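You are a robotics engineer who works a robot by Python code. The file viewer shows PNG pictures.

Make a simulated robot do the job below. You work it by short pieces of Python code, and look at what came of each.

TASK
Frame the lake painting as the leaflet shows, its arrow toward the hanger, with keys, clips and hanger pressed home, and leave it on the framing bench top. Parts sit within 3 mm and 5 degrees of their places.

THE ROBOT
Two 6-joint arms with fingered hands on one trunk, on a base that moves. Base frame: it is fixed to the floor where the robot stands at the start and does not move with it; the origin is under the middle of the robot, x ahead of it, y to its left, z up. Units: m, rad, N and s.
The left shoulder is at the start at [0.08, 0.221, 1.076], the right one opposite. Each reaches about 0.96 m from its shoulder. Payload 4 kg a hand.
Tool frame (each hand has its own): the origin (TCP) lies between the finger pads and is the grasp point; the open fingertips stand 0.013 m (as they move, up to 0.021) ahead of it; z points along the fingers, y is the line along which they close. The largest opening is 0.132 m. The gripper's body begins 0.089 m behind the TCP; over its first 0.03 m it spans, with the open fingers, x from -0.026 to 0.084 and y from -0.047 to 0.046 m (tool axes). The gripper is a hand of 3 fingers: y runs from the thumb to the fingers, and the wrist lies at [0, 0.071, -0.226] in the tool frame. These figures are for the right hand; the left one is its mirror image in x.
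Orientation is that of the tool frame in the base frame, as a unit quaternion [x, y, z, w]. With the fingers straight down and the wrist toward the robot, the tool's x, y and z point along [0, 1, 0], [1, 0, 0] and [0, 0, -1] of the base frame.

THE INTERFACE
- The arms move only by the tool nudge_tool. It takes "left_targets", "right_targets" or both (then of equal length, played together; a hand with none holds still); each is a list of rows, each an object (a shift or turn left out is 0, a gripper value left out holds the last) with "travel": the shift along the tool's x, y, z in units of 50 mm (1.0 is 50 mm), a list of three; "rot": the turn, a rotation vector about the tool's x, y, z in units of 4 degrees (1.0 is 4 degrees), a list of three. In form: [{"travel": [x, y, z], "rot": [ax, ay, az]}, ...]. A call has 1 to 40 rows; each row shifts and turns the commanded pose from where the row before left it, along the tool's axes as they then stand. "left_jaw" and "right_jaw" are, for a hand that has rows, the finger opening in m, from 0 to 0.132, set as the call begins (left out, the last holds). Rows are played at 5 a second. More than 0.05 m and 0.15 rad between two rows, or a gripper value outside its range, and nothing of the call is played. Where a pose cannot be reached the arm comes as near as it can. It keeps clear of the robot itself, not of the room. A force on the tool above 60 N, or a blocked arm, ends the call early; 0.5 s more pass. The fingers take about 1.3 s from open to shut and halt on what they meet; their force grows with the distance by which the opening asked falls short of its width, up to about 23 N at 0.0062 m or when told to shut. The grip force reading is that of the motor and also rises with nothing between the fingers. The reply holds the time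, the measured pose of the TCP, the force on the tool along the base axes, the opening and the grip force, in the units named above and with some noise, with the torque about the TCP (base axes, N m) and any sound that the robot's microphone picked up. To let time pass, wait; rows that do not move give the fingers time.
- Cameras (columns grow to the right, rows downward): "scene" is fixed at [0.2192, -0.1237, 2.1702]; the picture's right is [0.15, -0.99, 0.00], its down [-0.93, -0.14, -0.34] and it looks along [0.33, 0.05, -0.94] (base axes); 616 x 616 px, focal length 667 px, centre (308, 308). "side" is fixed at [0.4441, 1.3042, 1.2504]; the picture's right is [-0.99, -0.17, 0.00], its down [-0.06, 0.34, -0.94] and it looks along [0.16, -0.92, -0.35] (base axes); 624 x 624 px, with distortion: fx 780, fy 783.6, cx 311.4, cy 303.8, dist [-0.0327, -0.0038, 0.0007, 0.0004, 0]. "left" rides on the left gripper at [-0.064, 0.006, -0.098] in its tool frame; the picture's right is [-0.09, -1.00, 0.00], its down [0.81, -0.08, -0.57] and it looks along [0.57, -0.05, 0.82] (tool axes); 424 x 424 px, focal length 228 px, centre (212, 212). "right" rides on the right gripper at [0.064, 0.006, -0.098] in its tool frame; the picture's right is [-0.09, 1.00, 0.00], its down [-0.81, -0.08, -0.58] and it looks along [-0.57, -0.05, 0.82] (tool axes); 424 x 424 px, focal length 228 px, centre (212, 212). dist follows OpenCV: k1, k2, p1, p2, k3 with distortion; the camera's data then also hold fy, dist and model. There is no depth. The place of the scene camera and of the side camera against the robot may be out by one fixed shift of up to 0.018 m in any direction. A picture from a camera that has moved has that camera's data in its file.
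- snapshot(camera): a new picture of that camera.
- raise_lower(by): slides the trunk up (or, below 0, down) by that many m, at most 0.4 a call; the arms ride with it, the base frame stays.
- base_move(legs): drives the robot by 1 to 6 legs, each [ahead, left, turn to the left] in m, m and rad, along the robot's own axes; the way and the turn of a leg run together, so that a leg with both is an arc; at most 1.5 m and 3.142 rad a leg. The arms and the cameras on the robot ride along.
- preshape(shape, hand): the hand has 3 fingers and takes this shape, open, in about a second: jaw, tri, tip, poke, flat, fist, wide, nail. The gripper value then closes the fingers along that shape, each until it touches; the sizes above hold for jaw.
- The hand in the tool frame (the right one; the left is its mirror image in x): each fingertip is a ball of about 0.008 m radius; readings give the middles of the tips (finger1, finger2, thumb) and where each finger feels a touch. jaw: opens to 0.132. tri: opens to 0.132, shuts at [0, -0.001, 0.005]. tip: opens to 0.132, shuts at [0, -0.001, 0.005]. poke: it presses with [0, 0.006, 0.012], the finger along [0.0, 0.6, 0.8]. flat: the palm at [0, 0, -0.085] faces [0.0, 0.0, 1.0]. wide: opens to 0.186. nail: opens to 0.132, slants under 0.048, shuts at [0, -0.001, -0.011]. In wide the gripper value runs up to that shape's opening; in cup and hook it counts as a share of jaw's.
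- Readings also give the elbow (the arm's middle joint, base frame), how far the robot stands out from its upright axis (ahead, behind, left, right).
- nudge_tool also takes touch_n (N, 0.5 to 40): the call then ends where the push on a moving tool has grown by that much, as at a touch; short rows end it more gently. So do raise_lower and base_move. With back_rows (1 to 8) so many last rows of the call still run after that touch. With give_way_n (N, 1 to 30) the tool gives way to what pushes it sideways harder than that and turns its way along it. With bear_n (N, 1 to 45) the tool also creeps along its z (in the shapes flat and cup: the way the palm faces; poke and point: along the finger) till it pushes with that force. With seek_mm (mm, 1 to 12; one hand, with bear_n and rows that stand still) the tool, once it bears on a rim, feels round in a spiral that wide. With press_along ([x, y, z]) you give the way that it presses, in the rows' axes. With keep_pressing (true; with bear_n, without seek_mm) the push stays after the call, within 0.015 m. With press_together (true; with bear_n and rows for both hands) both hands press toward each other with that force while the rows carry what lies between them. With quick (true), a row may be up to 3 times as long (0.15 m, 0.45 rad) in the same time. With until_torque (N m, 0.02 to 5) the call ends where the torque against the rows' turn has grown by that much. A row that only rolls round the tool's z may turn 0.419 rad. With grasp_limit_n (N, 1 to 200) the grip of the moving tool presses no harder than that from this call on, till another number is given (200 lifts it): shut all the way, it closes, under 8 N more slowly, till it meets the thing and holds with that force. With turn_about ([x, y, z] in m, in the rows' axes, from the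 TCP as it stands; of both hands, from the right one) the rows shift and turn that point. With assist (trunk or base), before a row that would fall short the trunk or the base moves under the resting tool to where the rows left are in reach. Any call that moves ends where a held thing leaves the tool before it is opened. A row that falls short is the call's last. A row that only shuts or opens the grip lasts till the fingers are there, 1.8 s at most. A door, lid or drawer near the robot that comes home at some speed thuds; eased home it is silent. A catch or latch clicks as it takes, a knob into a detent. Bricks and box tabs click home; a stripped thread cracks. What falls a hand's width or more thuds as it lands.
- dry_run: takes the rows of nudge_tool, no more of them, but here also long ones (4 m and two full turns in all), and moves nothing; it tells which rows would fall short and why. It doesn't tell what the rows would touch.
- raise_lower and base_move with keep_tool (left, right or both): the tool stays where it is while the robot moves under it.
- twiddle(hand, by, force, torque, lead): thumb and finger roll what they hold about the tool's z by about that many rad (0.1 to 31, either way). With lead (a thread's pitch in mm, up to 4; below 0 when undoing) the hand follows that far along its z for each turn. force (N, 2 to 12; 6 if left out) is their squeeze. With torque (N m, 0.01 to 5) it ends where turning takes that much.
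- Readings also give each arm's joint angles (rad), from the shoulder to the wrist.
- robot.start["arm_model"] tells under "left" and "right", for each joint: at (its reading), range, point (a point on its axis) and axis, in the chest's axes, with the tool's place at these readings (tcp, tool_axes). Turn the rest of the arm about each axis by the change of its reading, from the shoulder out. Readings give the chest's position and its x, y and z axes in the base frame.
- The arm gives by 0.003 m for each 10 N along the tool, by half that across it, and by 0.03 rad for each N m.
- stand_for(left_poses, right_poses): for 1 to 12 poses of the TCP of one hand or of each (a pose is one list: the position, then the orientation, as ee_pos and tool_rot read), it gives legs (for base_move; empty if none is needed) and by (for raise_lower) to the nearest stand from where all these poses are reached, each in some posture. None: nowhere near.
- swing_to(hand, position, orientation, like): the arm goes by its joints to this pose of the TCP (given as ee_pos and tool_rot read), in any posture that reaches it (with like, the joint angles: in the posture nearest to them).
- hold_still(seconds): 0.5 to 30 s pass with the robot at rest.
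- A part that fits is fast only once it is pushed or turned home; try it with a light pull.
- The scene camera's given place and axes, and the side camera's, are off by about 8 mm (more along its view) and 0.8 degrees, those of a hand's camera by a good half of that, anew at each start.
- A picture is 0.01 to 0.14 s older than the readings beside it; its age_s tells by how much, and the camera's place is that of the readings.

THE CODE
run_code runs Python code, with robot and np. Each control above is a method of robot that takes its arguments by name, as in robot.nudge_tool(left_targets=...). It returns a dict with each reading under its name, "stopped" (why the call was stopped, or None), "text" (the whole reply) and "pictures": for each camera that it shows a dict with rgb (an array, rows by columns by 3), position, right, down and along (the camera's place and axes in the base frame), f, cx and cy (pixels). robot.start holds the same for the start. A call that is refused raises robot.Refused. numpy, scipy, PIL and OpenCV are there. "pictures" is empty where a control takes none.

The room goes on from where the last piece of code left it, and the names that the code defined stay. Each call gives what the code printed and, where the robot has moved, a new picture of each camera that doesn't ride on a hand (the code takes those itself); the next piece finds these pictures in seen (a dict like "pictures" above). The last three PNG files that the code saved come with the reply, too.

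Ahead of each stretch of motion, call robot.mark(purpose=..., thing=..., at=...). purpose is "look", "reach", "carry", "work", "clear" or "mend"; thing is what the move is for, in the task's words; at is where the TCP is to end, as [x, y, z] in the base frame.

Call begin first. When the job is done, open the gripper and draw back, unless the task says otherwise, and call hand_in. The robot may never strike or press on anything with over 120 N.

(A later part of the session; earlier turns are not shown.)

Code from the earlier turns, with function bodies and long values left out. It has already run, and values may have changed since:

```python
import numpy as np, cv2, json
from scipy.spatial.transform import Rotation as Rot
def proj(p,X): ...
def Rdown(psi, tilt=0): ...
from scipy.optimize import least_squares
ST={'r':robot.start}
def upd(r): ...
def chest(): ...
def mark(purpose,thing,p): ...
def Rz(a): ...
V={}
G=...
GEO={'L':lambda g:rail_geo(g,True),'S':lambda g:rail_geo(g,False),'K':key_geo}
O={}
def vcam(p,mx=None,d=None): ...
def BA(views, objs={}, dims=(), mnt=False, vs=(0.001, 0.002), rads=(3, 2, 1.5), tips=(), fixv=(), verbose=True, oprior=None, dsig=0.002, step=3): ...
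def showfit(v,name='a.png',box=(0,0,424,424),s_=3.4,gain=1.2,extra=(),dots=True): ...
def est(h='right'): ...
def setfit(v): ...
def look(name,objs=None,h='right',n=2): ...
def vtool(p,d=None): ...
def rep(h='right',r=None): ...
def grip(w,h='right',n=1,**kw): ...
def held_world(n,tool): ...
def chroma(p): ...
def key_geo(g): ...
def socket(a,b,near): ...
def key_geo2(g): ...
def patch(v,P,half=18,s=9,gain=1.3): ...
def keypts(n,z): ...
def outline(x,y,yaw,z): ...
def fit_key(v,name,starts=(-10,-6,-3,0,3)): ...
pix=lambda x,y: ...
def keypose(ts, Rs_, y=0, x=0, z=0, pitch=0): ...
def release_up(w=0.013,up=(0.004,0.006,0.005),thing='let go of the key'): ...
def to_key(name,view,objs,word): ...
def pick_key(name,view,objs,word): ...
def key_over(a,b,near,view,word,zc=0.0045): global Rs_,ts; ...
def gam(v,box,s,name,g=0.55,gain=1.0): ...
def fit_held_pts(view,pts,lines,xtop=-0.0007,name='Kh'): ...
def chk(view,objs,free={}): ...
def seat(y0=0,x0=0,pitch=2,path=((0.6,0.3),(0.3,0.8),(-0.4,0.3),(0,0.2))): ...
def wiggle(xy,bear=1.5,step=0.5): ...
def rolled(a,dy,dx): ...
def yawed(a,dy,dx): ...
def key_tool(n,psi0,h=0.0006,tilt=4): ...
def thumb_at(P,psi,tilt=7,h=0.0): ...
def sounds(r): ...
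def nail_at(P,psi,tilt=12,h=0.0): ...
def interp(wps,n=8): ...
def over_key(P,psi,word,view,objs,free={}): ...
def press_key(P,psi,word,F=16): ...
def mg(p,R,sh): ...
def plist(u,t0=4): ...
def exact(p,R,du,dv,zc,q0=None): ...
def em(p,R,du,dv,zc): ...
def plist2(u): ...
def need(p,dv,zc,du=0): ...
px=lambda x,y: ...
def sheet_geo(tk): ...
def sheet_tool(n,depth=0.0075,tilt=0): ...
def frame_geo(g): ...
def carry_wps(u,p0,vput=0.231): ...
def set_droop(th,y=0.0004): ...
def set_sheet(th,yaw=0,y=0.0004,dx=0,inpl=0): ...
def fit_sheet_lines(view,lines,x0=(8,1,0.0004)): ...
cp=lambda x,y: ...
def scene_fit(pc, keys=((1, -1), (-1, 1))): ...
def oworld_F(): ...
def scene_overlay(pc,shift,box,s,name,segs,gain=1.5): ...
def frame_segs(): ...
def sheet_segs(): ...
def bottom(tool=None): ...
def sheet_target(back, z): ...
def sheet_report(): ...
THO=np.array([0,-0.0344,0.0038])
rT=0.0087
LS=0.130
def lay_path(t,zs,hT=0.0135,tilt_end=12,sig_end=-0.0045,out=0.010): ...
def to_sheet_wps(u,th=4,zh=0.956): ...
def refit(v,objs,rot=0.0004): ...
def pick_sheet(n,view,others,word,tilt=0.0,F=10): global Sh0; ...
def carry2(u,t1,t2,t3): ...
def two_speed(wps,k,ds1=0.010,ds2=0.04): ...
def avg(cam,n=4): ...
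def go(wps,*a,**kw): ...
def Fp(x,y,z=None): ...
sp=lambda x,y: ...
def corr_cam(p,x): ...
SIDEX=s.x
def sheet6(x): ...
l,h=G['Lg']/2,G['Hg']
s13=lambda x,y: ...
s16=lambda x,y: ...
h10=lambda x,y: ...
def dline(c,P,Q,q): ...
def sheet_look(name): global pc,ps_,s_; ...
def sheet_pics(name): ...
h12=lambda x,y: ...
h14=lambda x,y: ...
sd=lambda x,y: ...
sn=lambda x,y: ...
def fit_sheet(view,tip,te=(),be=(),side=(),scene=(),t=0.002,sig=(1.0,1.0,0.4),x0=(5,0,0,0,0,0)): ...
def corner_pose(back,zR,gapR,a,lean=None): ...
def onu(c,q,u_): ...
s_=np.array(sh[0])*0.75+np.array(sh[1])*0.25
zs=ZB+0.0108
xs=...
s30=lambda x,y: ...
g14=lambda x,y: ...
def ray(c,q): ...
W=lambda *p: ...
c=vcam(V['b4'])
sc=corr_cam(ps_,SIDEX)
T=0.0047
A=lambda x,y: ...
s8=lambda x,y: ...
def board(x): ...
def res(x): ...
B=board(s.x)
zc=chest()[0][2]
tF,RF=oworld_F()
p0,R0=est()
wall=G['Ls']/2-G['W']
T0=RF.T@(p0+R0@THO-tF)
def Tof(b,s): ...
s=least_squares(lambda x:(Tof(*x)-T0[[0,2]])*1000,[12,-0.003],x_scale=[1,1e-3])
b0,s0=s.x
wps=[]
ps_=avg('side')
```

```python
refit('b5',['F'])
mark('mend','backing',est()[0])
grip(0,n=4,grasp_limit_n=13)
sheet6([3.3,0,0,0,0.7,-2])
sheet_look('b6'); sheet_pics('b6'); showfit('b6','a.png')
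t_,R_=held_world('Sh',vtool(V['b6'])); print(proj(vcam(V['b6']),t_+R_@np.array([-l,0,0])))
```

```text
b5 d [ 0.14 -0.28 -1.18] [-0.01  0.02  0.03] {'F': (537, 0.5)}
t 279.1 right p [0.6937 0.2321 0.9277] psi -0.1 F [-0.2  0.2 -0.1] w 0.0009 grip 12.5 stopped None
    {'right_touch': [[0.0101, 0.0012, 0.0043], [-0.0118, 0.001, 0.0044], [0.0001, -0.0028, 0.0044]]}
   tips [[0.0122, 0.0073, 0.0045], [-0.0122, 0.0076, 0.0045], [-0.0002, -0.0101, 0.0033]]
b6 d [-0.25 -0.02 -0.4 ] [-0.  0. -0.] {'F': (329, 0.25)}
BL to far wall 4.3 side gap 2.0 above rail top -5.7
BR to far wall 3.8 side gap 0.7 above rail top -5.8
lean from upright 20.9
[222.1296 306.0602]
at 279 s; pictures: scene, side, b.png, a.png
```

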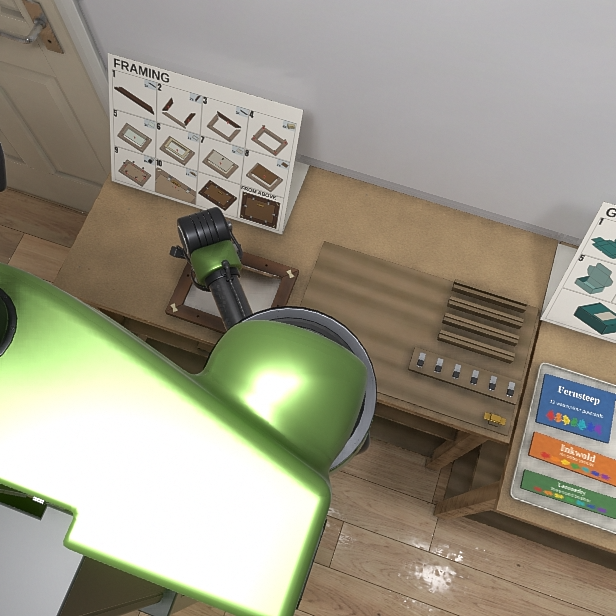

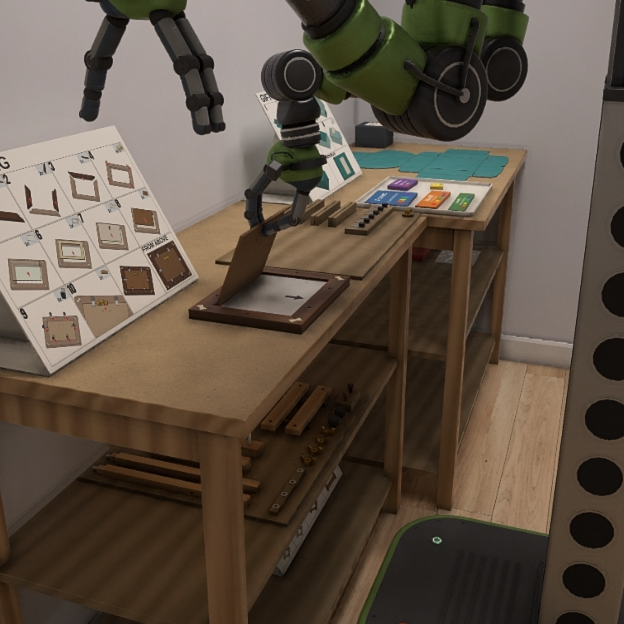

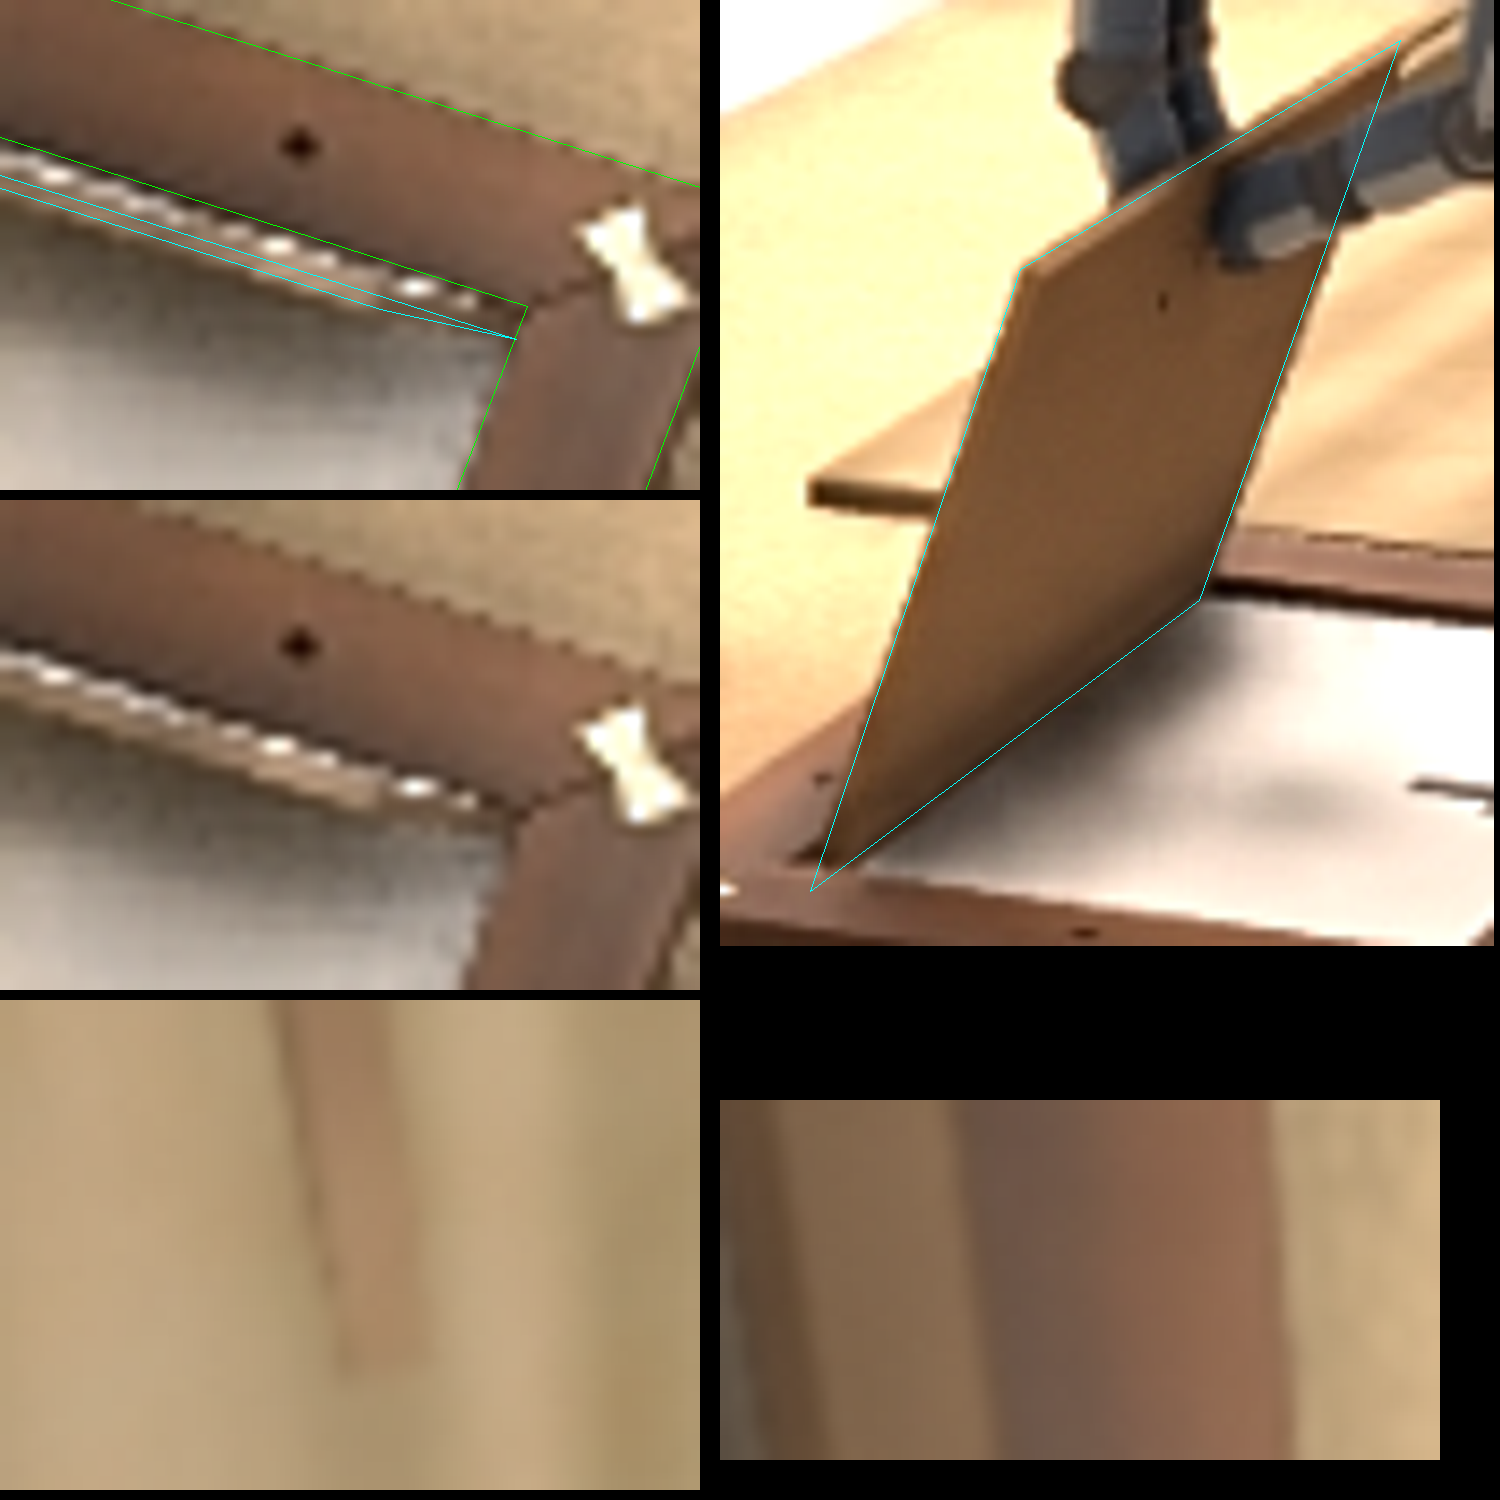

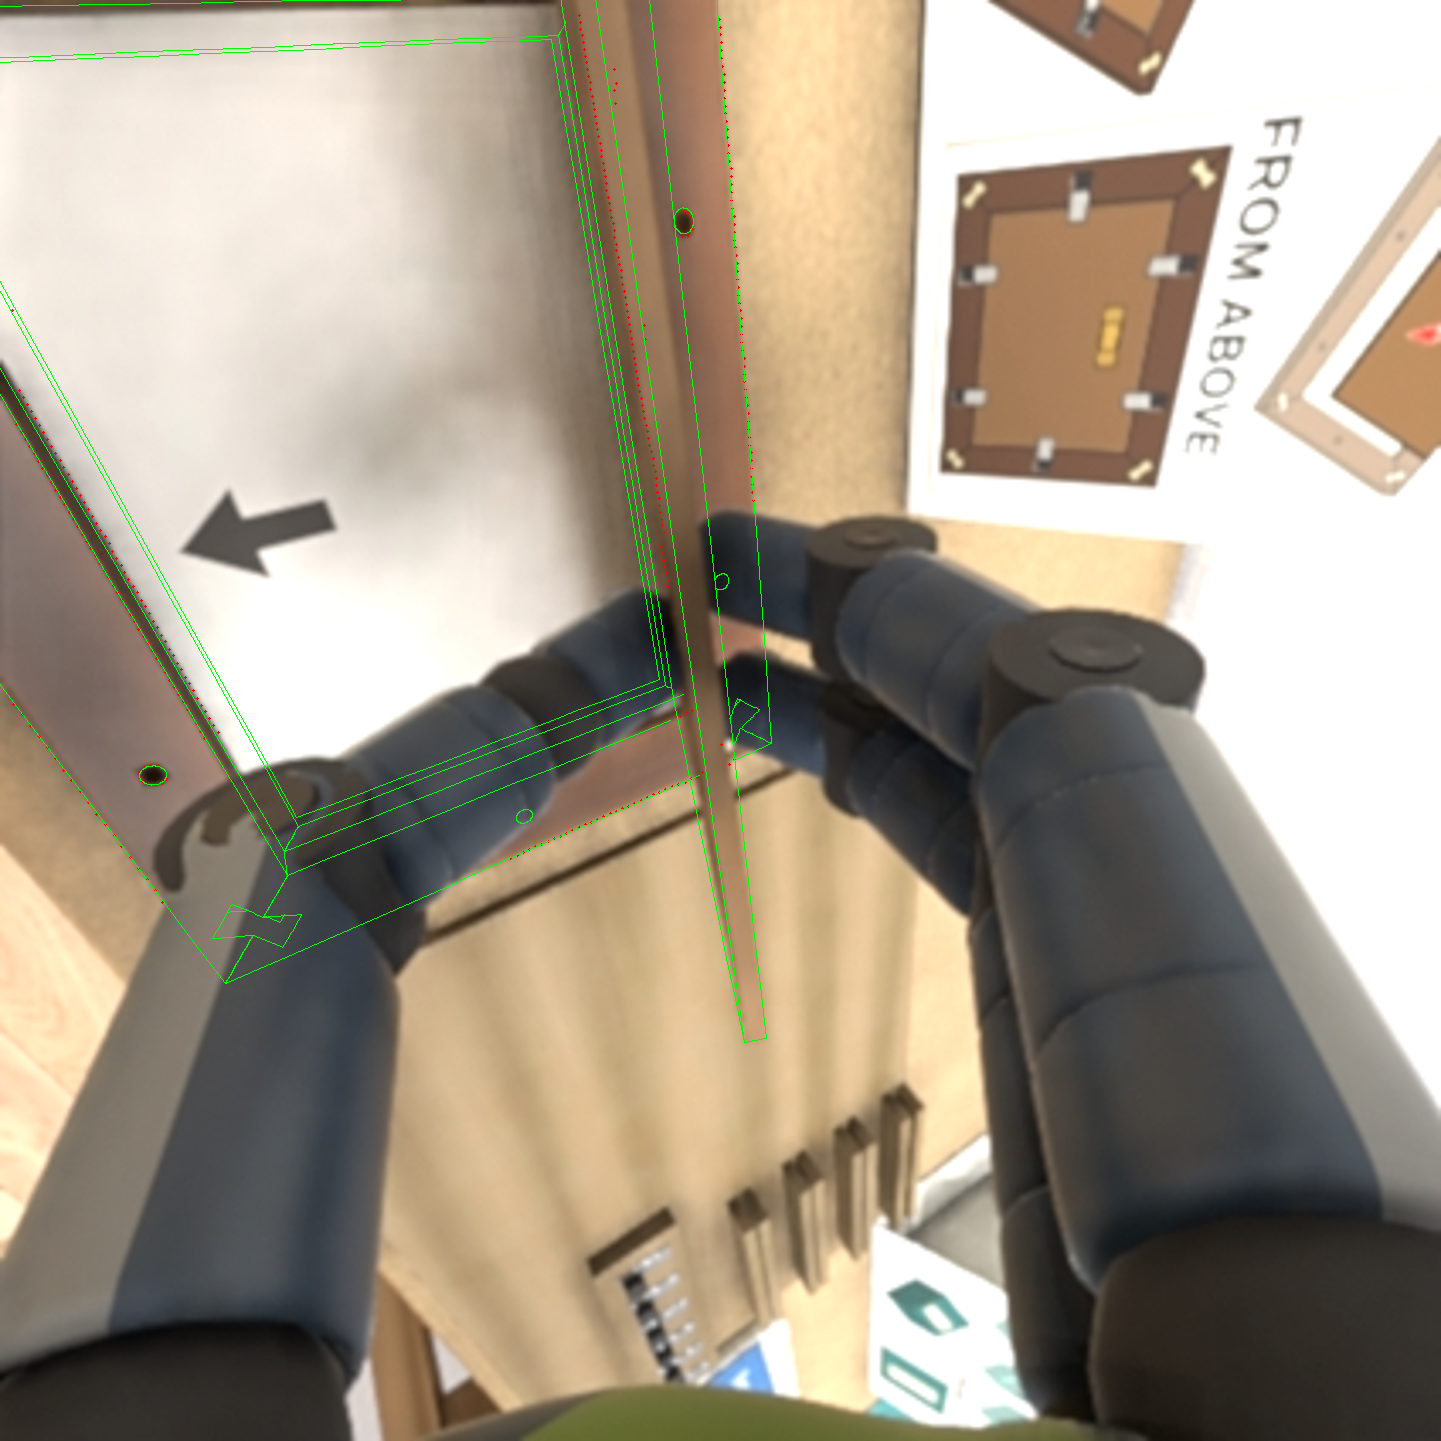

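```python
xs=fit_sheet('b6',h14(385,1378),te=[h12(950,1102),h12(1000,1458)],be=[h12(722,1270),h12(762,1458)],side=[((l,0,0),sd(1022,270))],t=0.0047,sig=(1.5,4,0.2),x0=xs); sheet_report()
X6=xs.copy()
mark('mend','backing',np.array([0.674,0.2316,0.942]))
r=upd(robot.raise_lower(by=0.035)); rep('right'); print(chest()[0],est()[0])
wps=[(np.array([uu,0.2320,zz]),Rdown(ps_i,tl)) for ps_i,tl,uu,zz in [(35,27,0.688,0.963),(65,23,0.686,0.963),(90,14,0.684,0.963),(120,2,0.68,0.960),(150,-11,0.677,0.952),(180,-20,0.674,0.942)]]
wps[-1][0][1]=0.2316
r=go(wps,ds=0.03,dr=0.115,blend=0.003,still=2)
look('b7',['F','Sh'],n=4); showfit('b7','a.png')
pc=avg('scene'); ps_=avg('side')
sheet_pics('b7')
```

```text
droop,yaw,inpl,dx,y,dz [ 3.02 -0.72 -0.02  0.72 -0.51 -2.81]
[ 0.   0.1 -0.3  0.  -0.4  0.4 -1.6 -0.7  0.5 -0.7 -0.1]
BL to far wall 6.1 side gap 1.5 above rail top -5.9
BR to far wall 3.6 side gap 1.3 above rail top -4.9
lean from upright 21.2
t 280.1 right p [0.6923 0.2321 0.963 ] psi 0.0 F [ 0.2 -0.8 -0.5] w 0.0008 grip 13.0 stopped None
    {'right_touch': [[0.0111, 0.0012, 0.0054], [-0.0122, 0.0021, 0.0044], [0.0003, -0.0044, 0.0055]]}
[0.26   0.1803 1.5698] [0.6917 0.2323 0.9622]
check right rows 31 min margins [0.9  1.04 0.96 1.87 0.06 1.16] ik err 0.0000 max dq 0.13 end q [-0.96 -0.11  1.61 -0.99 -1.   -1.84]
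t 286.8 right p [0.6751 0.2321 0.9423] psi 179.6 F [ 0.1  1.  -0.5] w 0.0008 grip 12.8 stopped None
    {'right_touch': [[0.0113, 0.0004, 0.0049], [-0.0121, 0.0017, 0.0037], [0.0, -0.0042, 0.0041]]}
   cam [0.6742 0.2314 0.9424] err mm [ 0.2 -0.2  0.4] deg [-0.05 -0.32 -0.38]
at 287 s; pictures: scene, side, a.png, b.png
```

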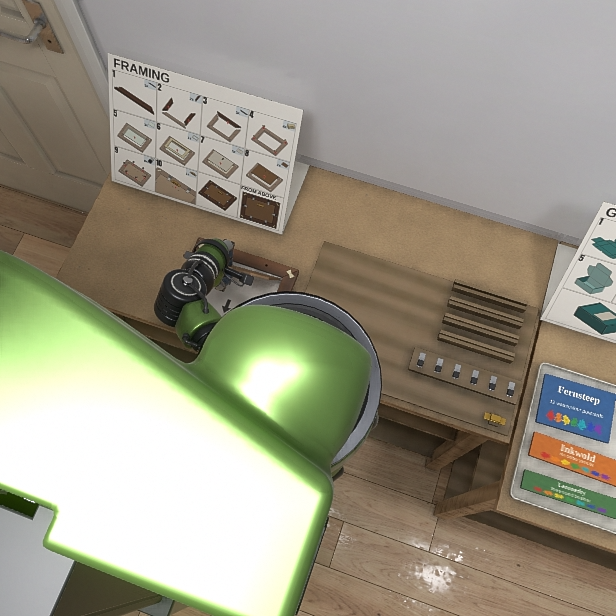

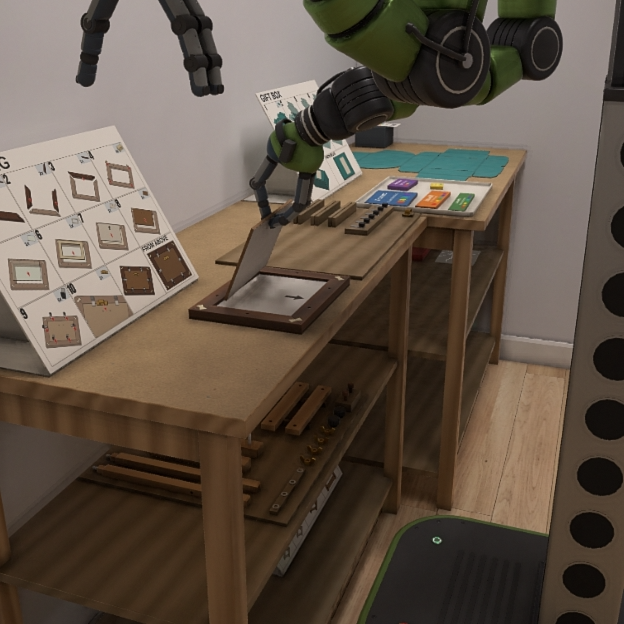

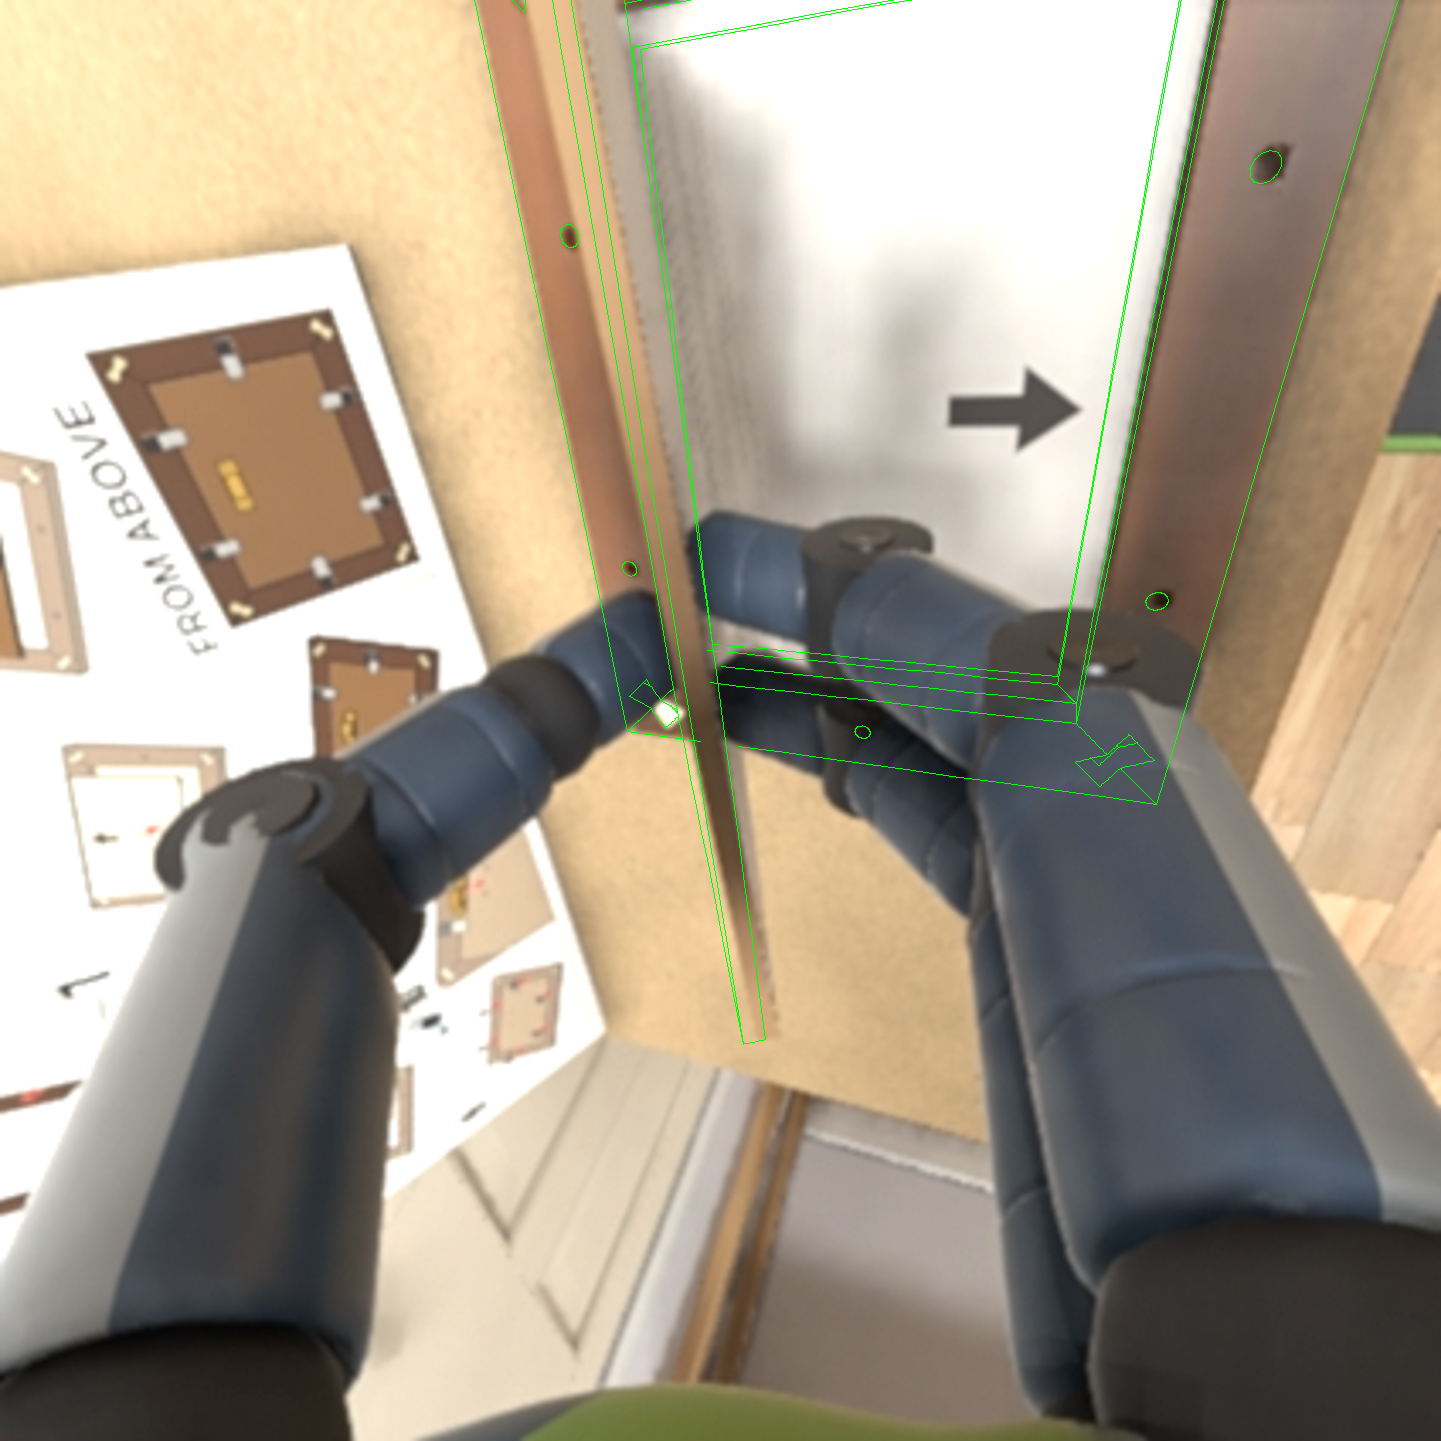

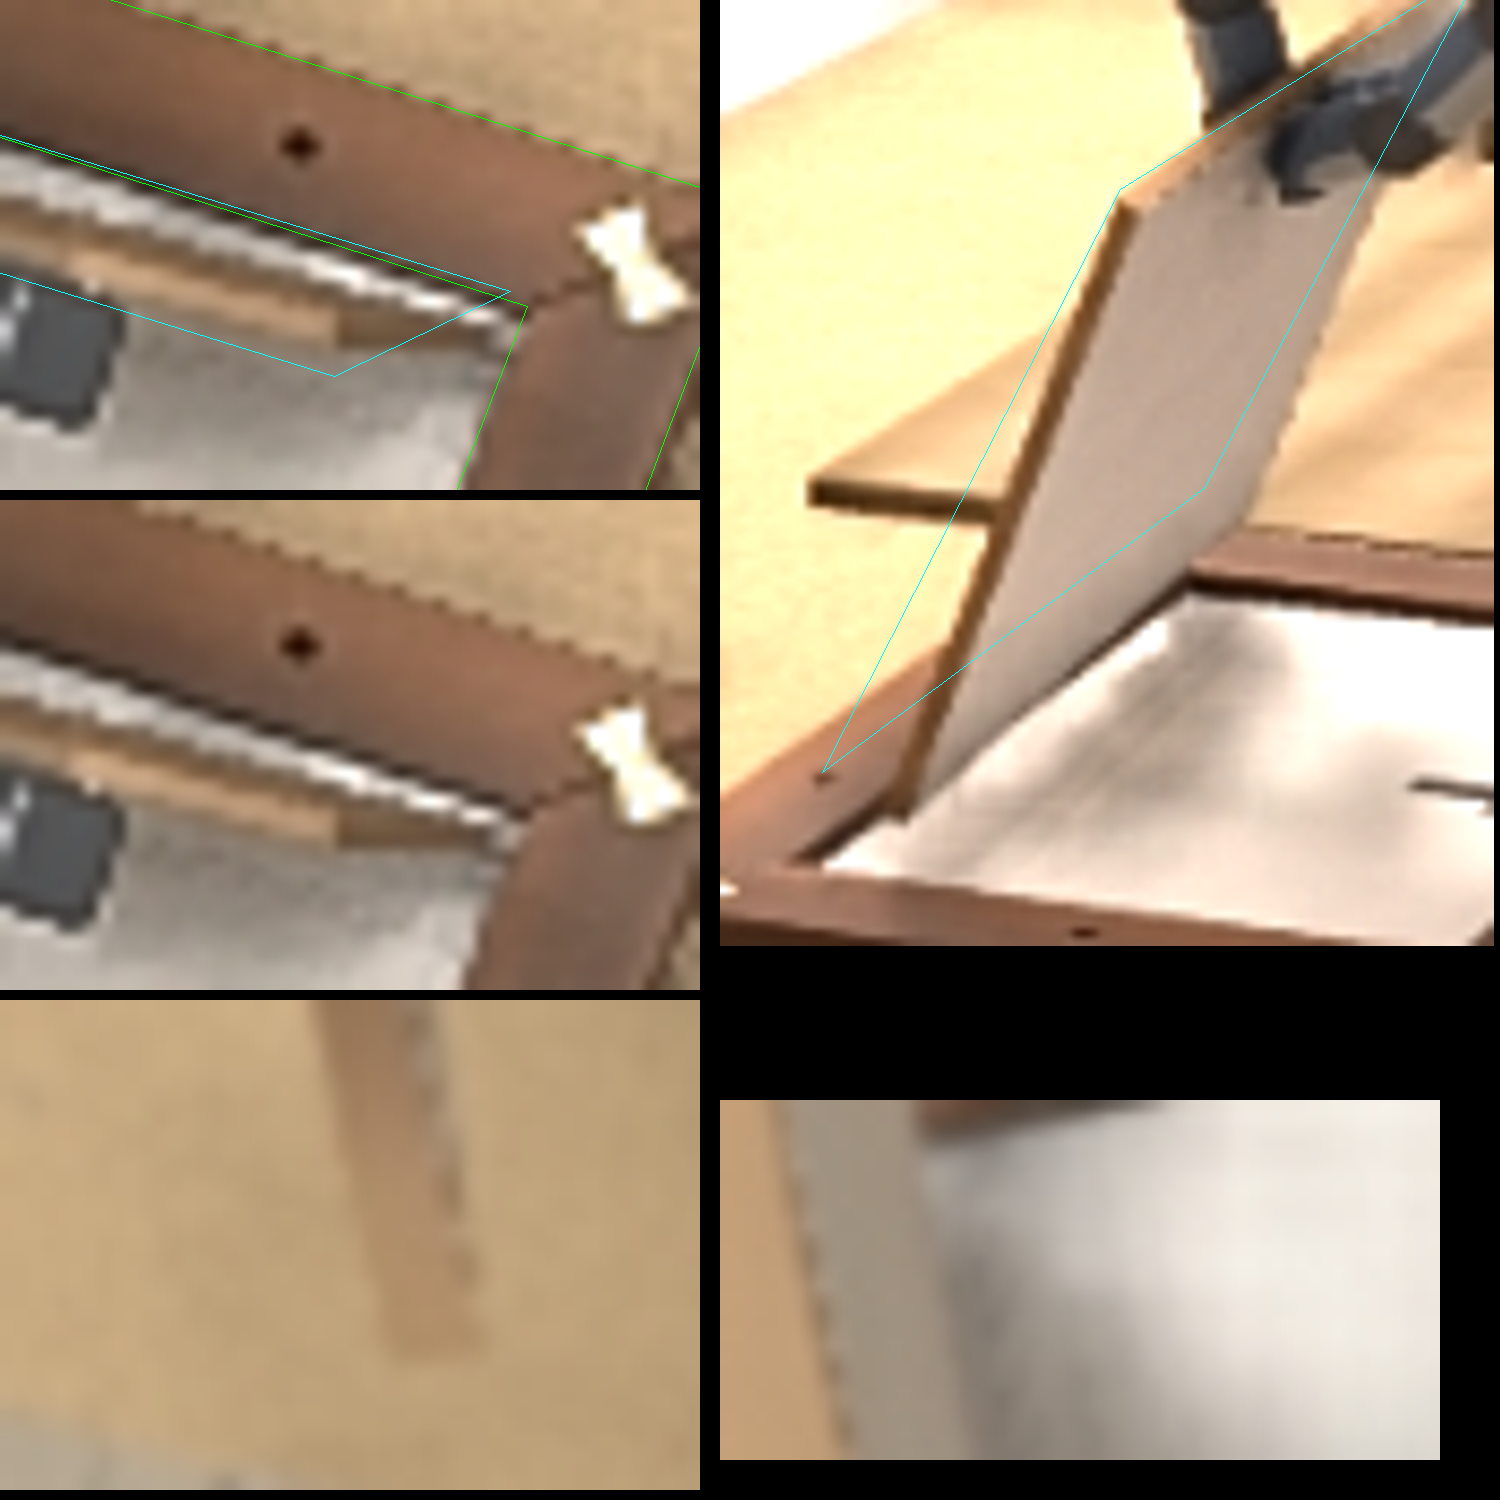

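```python
def fit_sheet2(view,tip,te=(),be=(),side=(),scene=(),t=0.0047,sig=(1.0,1.0,0.4),x0=(5,0,0,0,0,0),xp=None):
    c=vcam(V[view]); tool=vtool(V[view]); sc=corr_cam(ps_,SIDEX)
    def res(x):
        sheet6(x); t_,R=held_world('Sh',tool); W=lambda *p:t_+R@np.array(p); o=[]
        o+=list((tip-proj(c,W(-l,0,0)))/0.4)
        for q in te: o.append(dline(c,W(0.06,t/2,0),W(-l,t/2,0),q)/0.5)
        for q in be: o.append(dline(c,W(0.06,t/2,h),W(-l,t/2,h),q)/0.7)
        for P,q in side: o+=list((q-proj(sc,W(*P)))/0.7)
        for P,q in scene: o+=list((q-s_-proj(pc,W(*P)))/0.6)
        o+=[(x[3]-xp[3])/sig[0],(x[5]-xp[5])/sig[1],(x[2]-xp[2])/sig[2]]
        return np.array(o)
    s=least_squares(res,x0); sheet6(s.x); print('droop,yaw,inpl,dx,y,dz',np.round(s.x,2)); print(np.round(s.fun,1))
    O['Sh']['R0']=O['Sh']['R0']@Rz(180); return s.x
def frame_top(g):
    v,e,f=GEO['F'](g)
    a,b=g['Ls']/2-g['W']+0.001,g['Ll']/2-g['W']+0.001
    low=lambda p:abs(p[0])<a and abs(p[1])<b and p[2]<g['H']-0.002
    return v,[x for x in e if not(low(v[x[0]]) or low(v[x[1]]))],f
GEO['F2']=frame_top; O['F']['t']='F2'
args=dict(te=[h12(772,1102),h12(852,1458)],be=[h12(917,1130),h12(975,1458)],side=[((-l,0,0),sd(1128,205)),((-l,0,h),sd(897,818)),((l,0.002,h),sd(1245,520))],scene=[((l,0,0),sn(337,327)),((l,0,h),sn(495,340))],sig=(0.7,1.2,0.6),x0=(-4,0,0,0,0,-3),xp=X6)
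xs=fit_sheet2('b7',h14(440,1360),**args)
V['b7']['d']=np.zeros(6); BA(['b7'],{},vs=(0.001,0.0004),step=2,rads=(3,2,1.5)); setfit('b7')
xs=fit_sheet2('b7',h14(440,1360),**args)
sheet_report(); sheet_pics('b7'); showfit('b7','a.png')
```

```text
droop,yaw,inpl,dx,y,dz [-2.83 -3.28  0.35  0.32 -0.73 -2.08]
[-0.  -0.  -0.7  0.9 -0.1 -0.  -0.6  0.6  0.3 -0.6  0.2  0.4 -0.7 -1.5  0.1 -0.1 -0.6  0.6  0.6]
b7 d [ 0.96  0.02 -0.37] [ 0.01  0.01 -0.02] {'F': (261, 0.21), 'Sh': (235, 0.45)}
droop,yaw,inpl,dx,y,dz [-2.89 -3.29  0.43  0.53 -0.65 -2.37]
[-0.3 -0.2 -0.7  0.9 -0.3 -0.3  0.   0.5  0.8 -0.6  0.6  0.5 -1.  -0.9 -0.3  0.2 -0.3  0.4  0.7]
BL to far wall 21.2 side gap 2.7 above rail top 9.7
BR to far wall 11.7 side gap 0.3 above rail top 14.0
lean from upright 22.8
at 287 s; pictures: b.png, a.png
```

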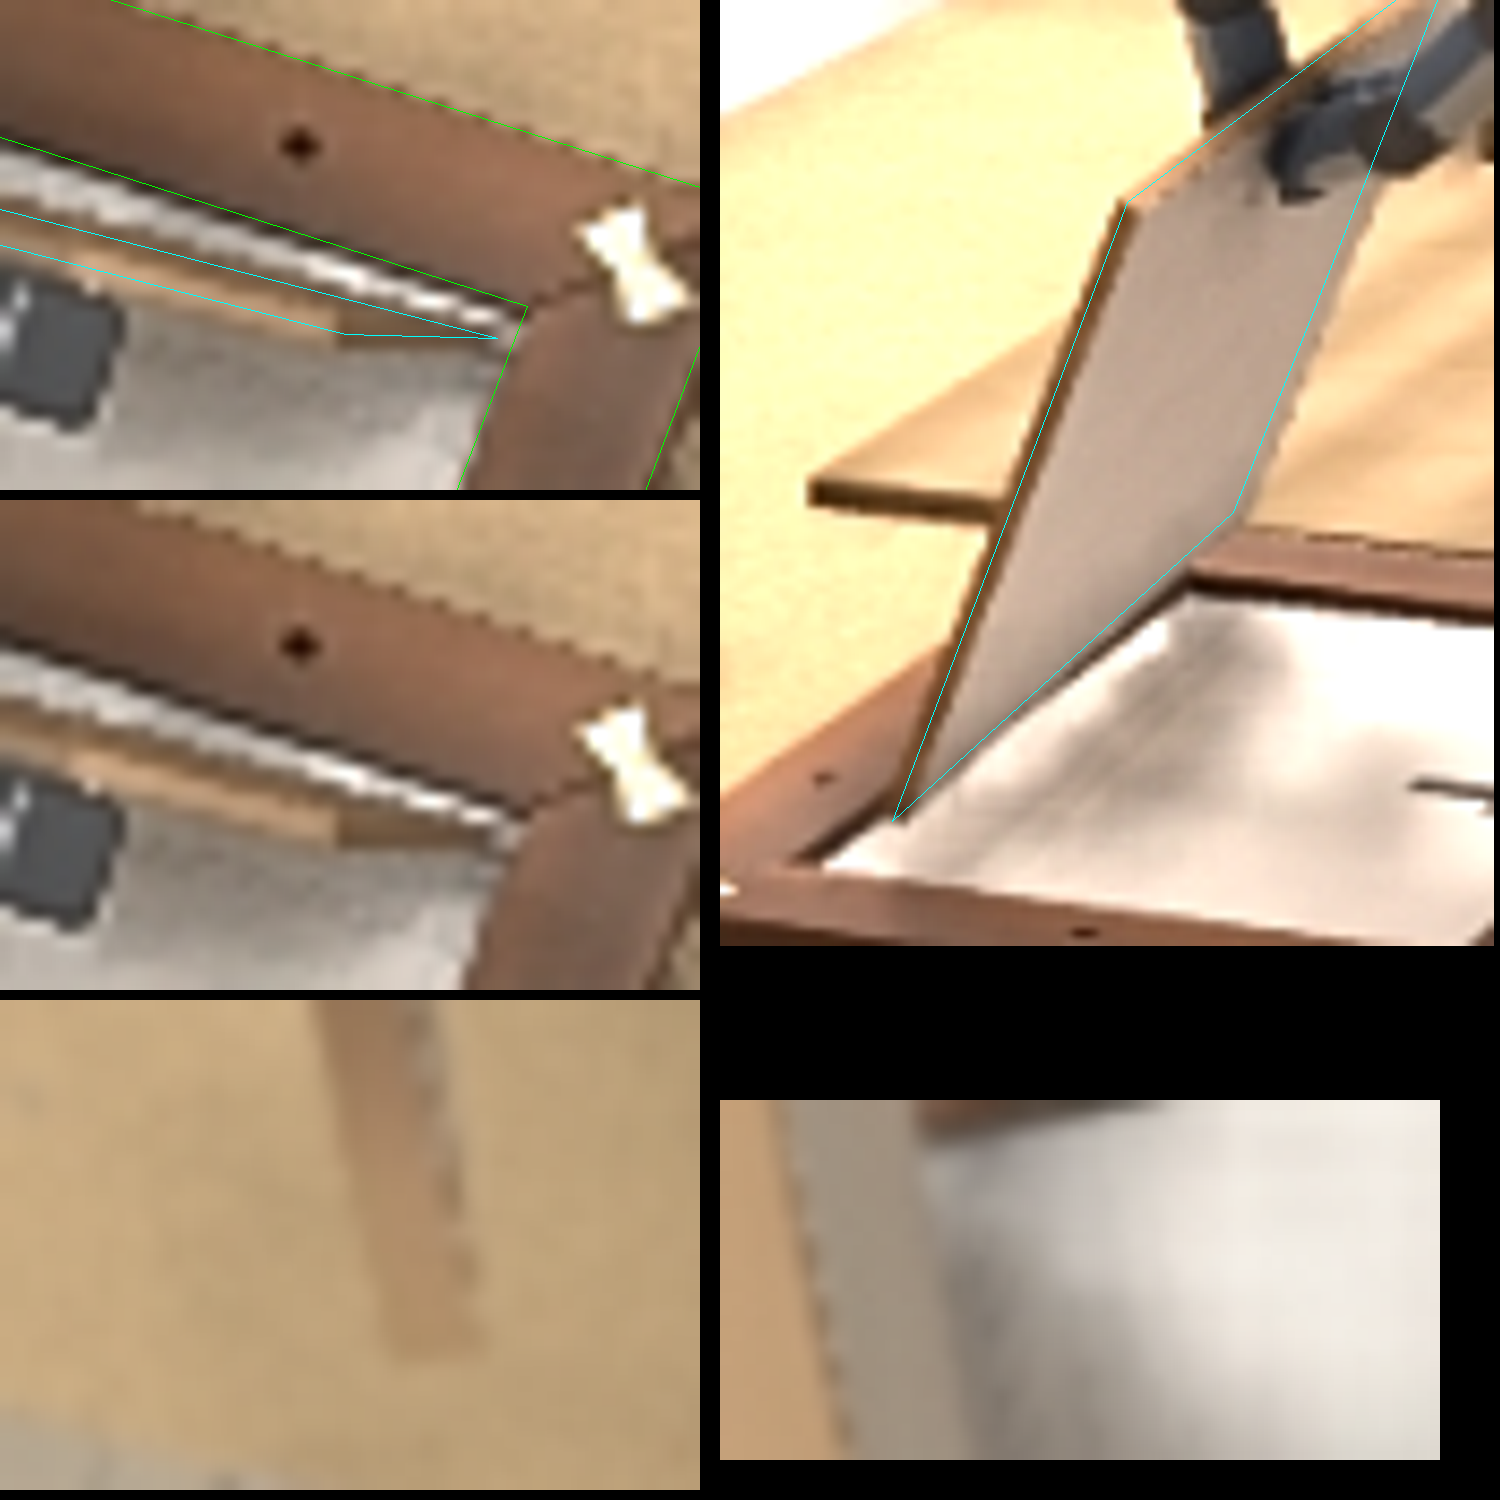

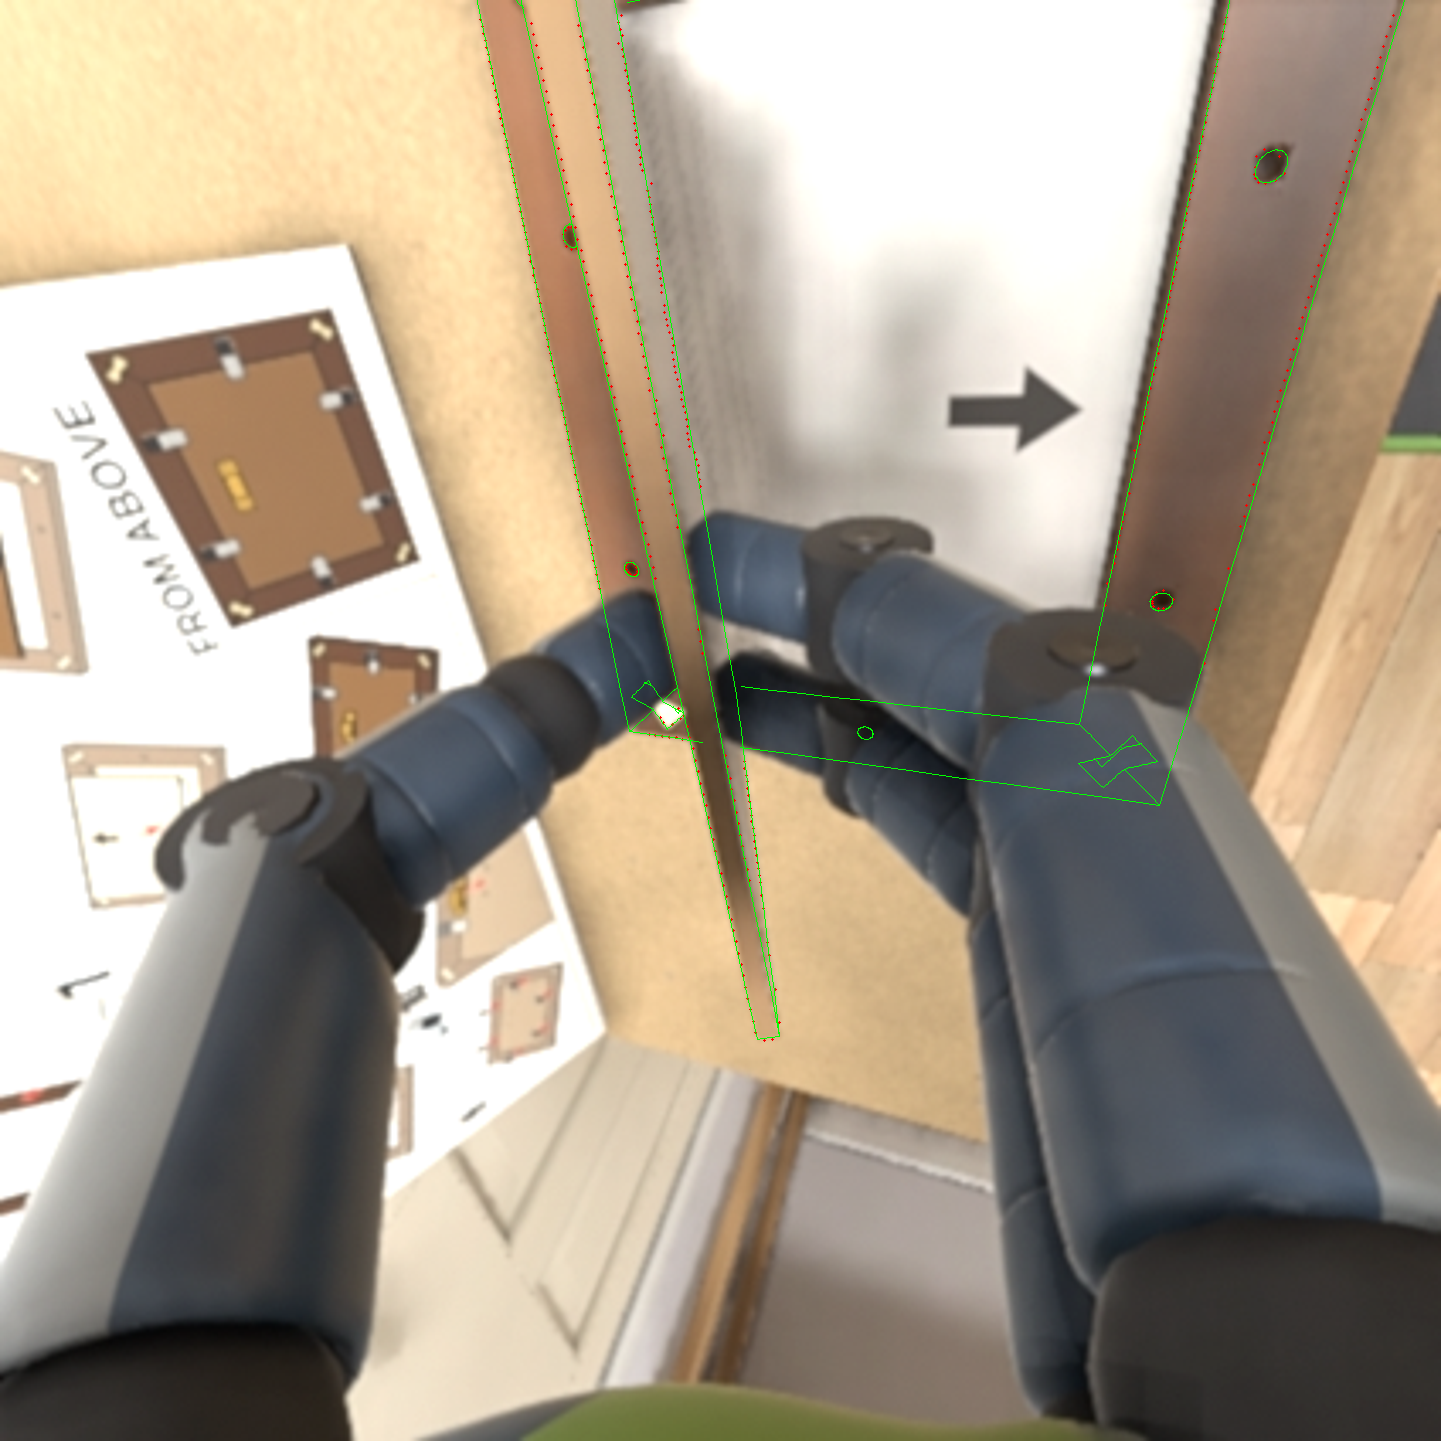

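```python
w=[corner_pose(0.009,0.8205,0.0040,2.0),corner_pose(0.007,0.8132,0.0038,2.0),corner_pose(0.0065,0.8128,0.0007,2.0),corner_pose(0.0052,0.8122,0.0008,0.0),corner_pose(0.004,zs+0.0012,0.0012,0.0)]
print(est()[0],[np.round(x[0],4) for x in w])
mark('mend','backing',w[-1][0])
r=go(w,ds=0.003,dr=0.018,blend=0.0005,ease=False,touch_n=3,still=1)
look('b8',['F','Sh'],n=4); V['b8']['d']=np.zeros(6); BA(['b8'],{},vs=(0.001,0.0004),step=2,rads=(3,2,1.5)); setfit('b8')
pc=avg('scene'); ps_=avg('side'); sheet_report(); sheet_pics('b8'); showfit('b8','a.png')
```

```text
[0.6752 0.2316 0.9418] [array([0.6814, 0.2309, 0.9377]), array([0.6834, 0.2307, 0.9304]), array([0.6839, 0.2276, 0.93  ]), array([0.6864, 0.2321, 0.9266]), array([0.6876, 0.2325, 0.9259])]
check right rows 10 min margins [0.91 1.04 0.96 1.84 1.   1.17] ik err 0.0000 max dq 0.02 end q [-0.93 -0.07  1.52 -1.02 -0.99 -1.75]
t 289.3 right p [0.6873 0.2326 0.9268] psi 176.4 F [ 0.1 -0.5 -0.1] w 0.0008 grip 12.7 stopped None
    {'right_touch': [[0.0112, 0.0005, 0.0055], [-0.0121, 0.0022, 0.0038], [-0.0002, -0.0039, 0.004]]}
   cam [0.6865 0.2318 0.926 ] err mm [-1.1 -0.7  0. ] deg [-0.09  0.22 -0.1 ]
b8 d [-0.17  0.43 -0.44] [-0.01  0.01 -0.02] {'F': (247, 0.09), 'Sh': (239, 0.36)}
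BL to far wall 4.6 side gap 1.4 above rail top -4.5
BR to far wall 4.7 side gap 1.4 above rail top -4.4
lean from upright 22.7
at 289 s; pictures: scene, side, b.png, a.png
```

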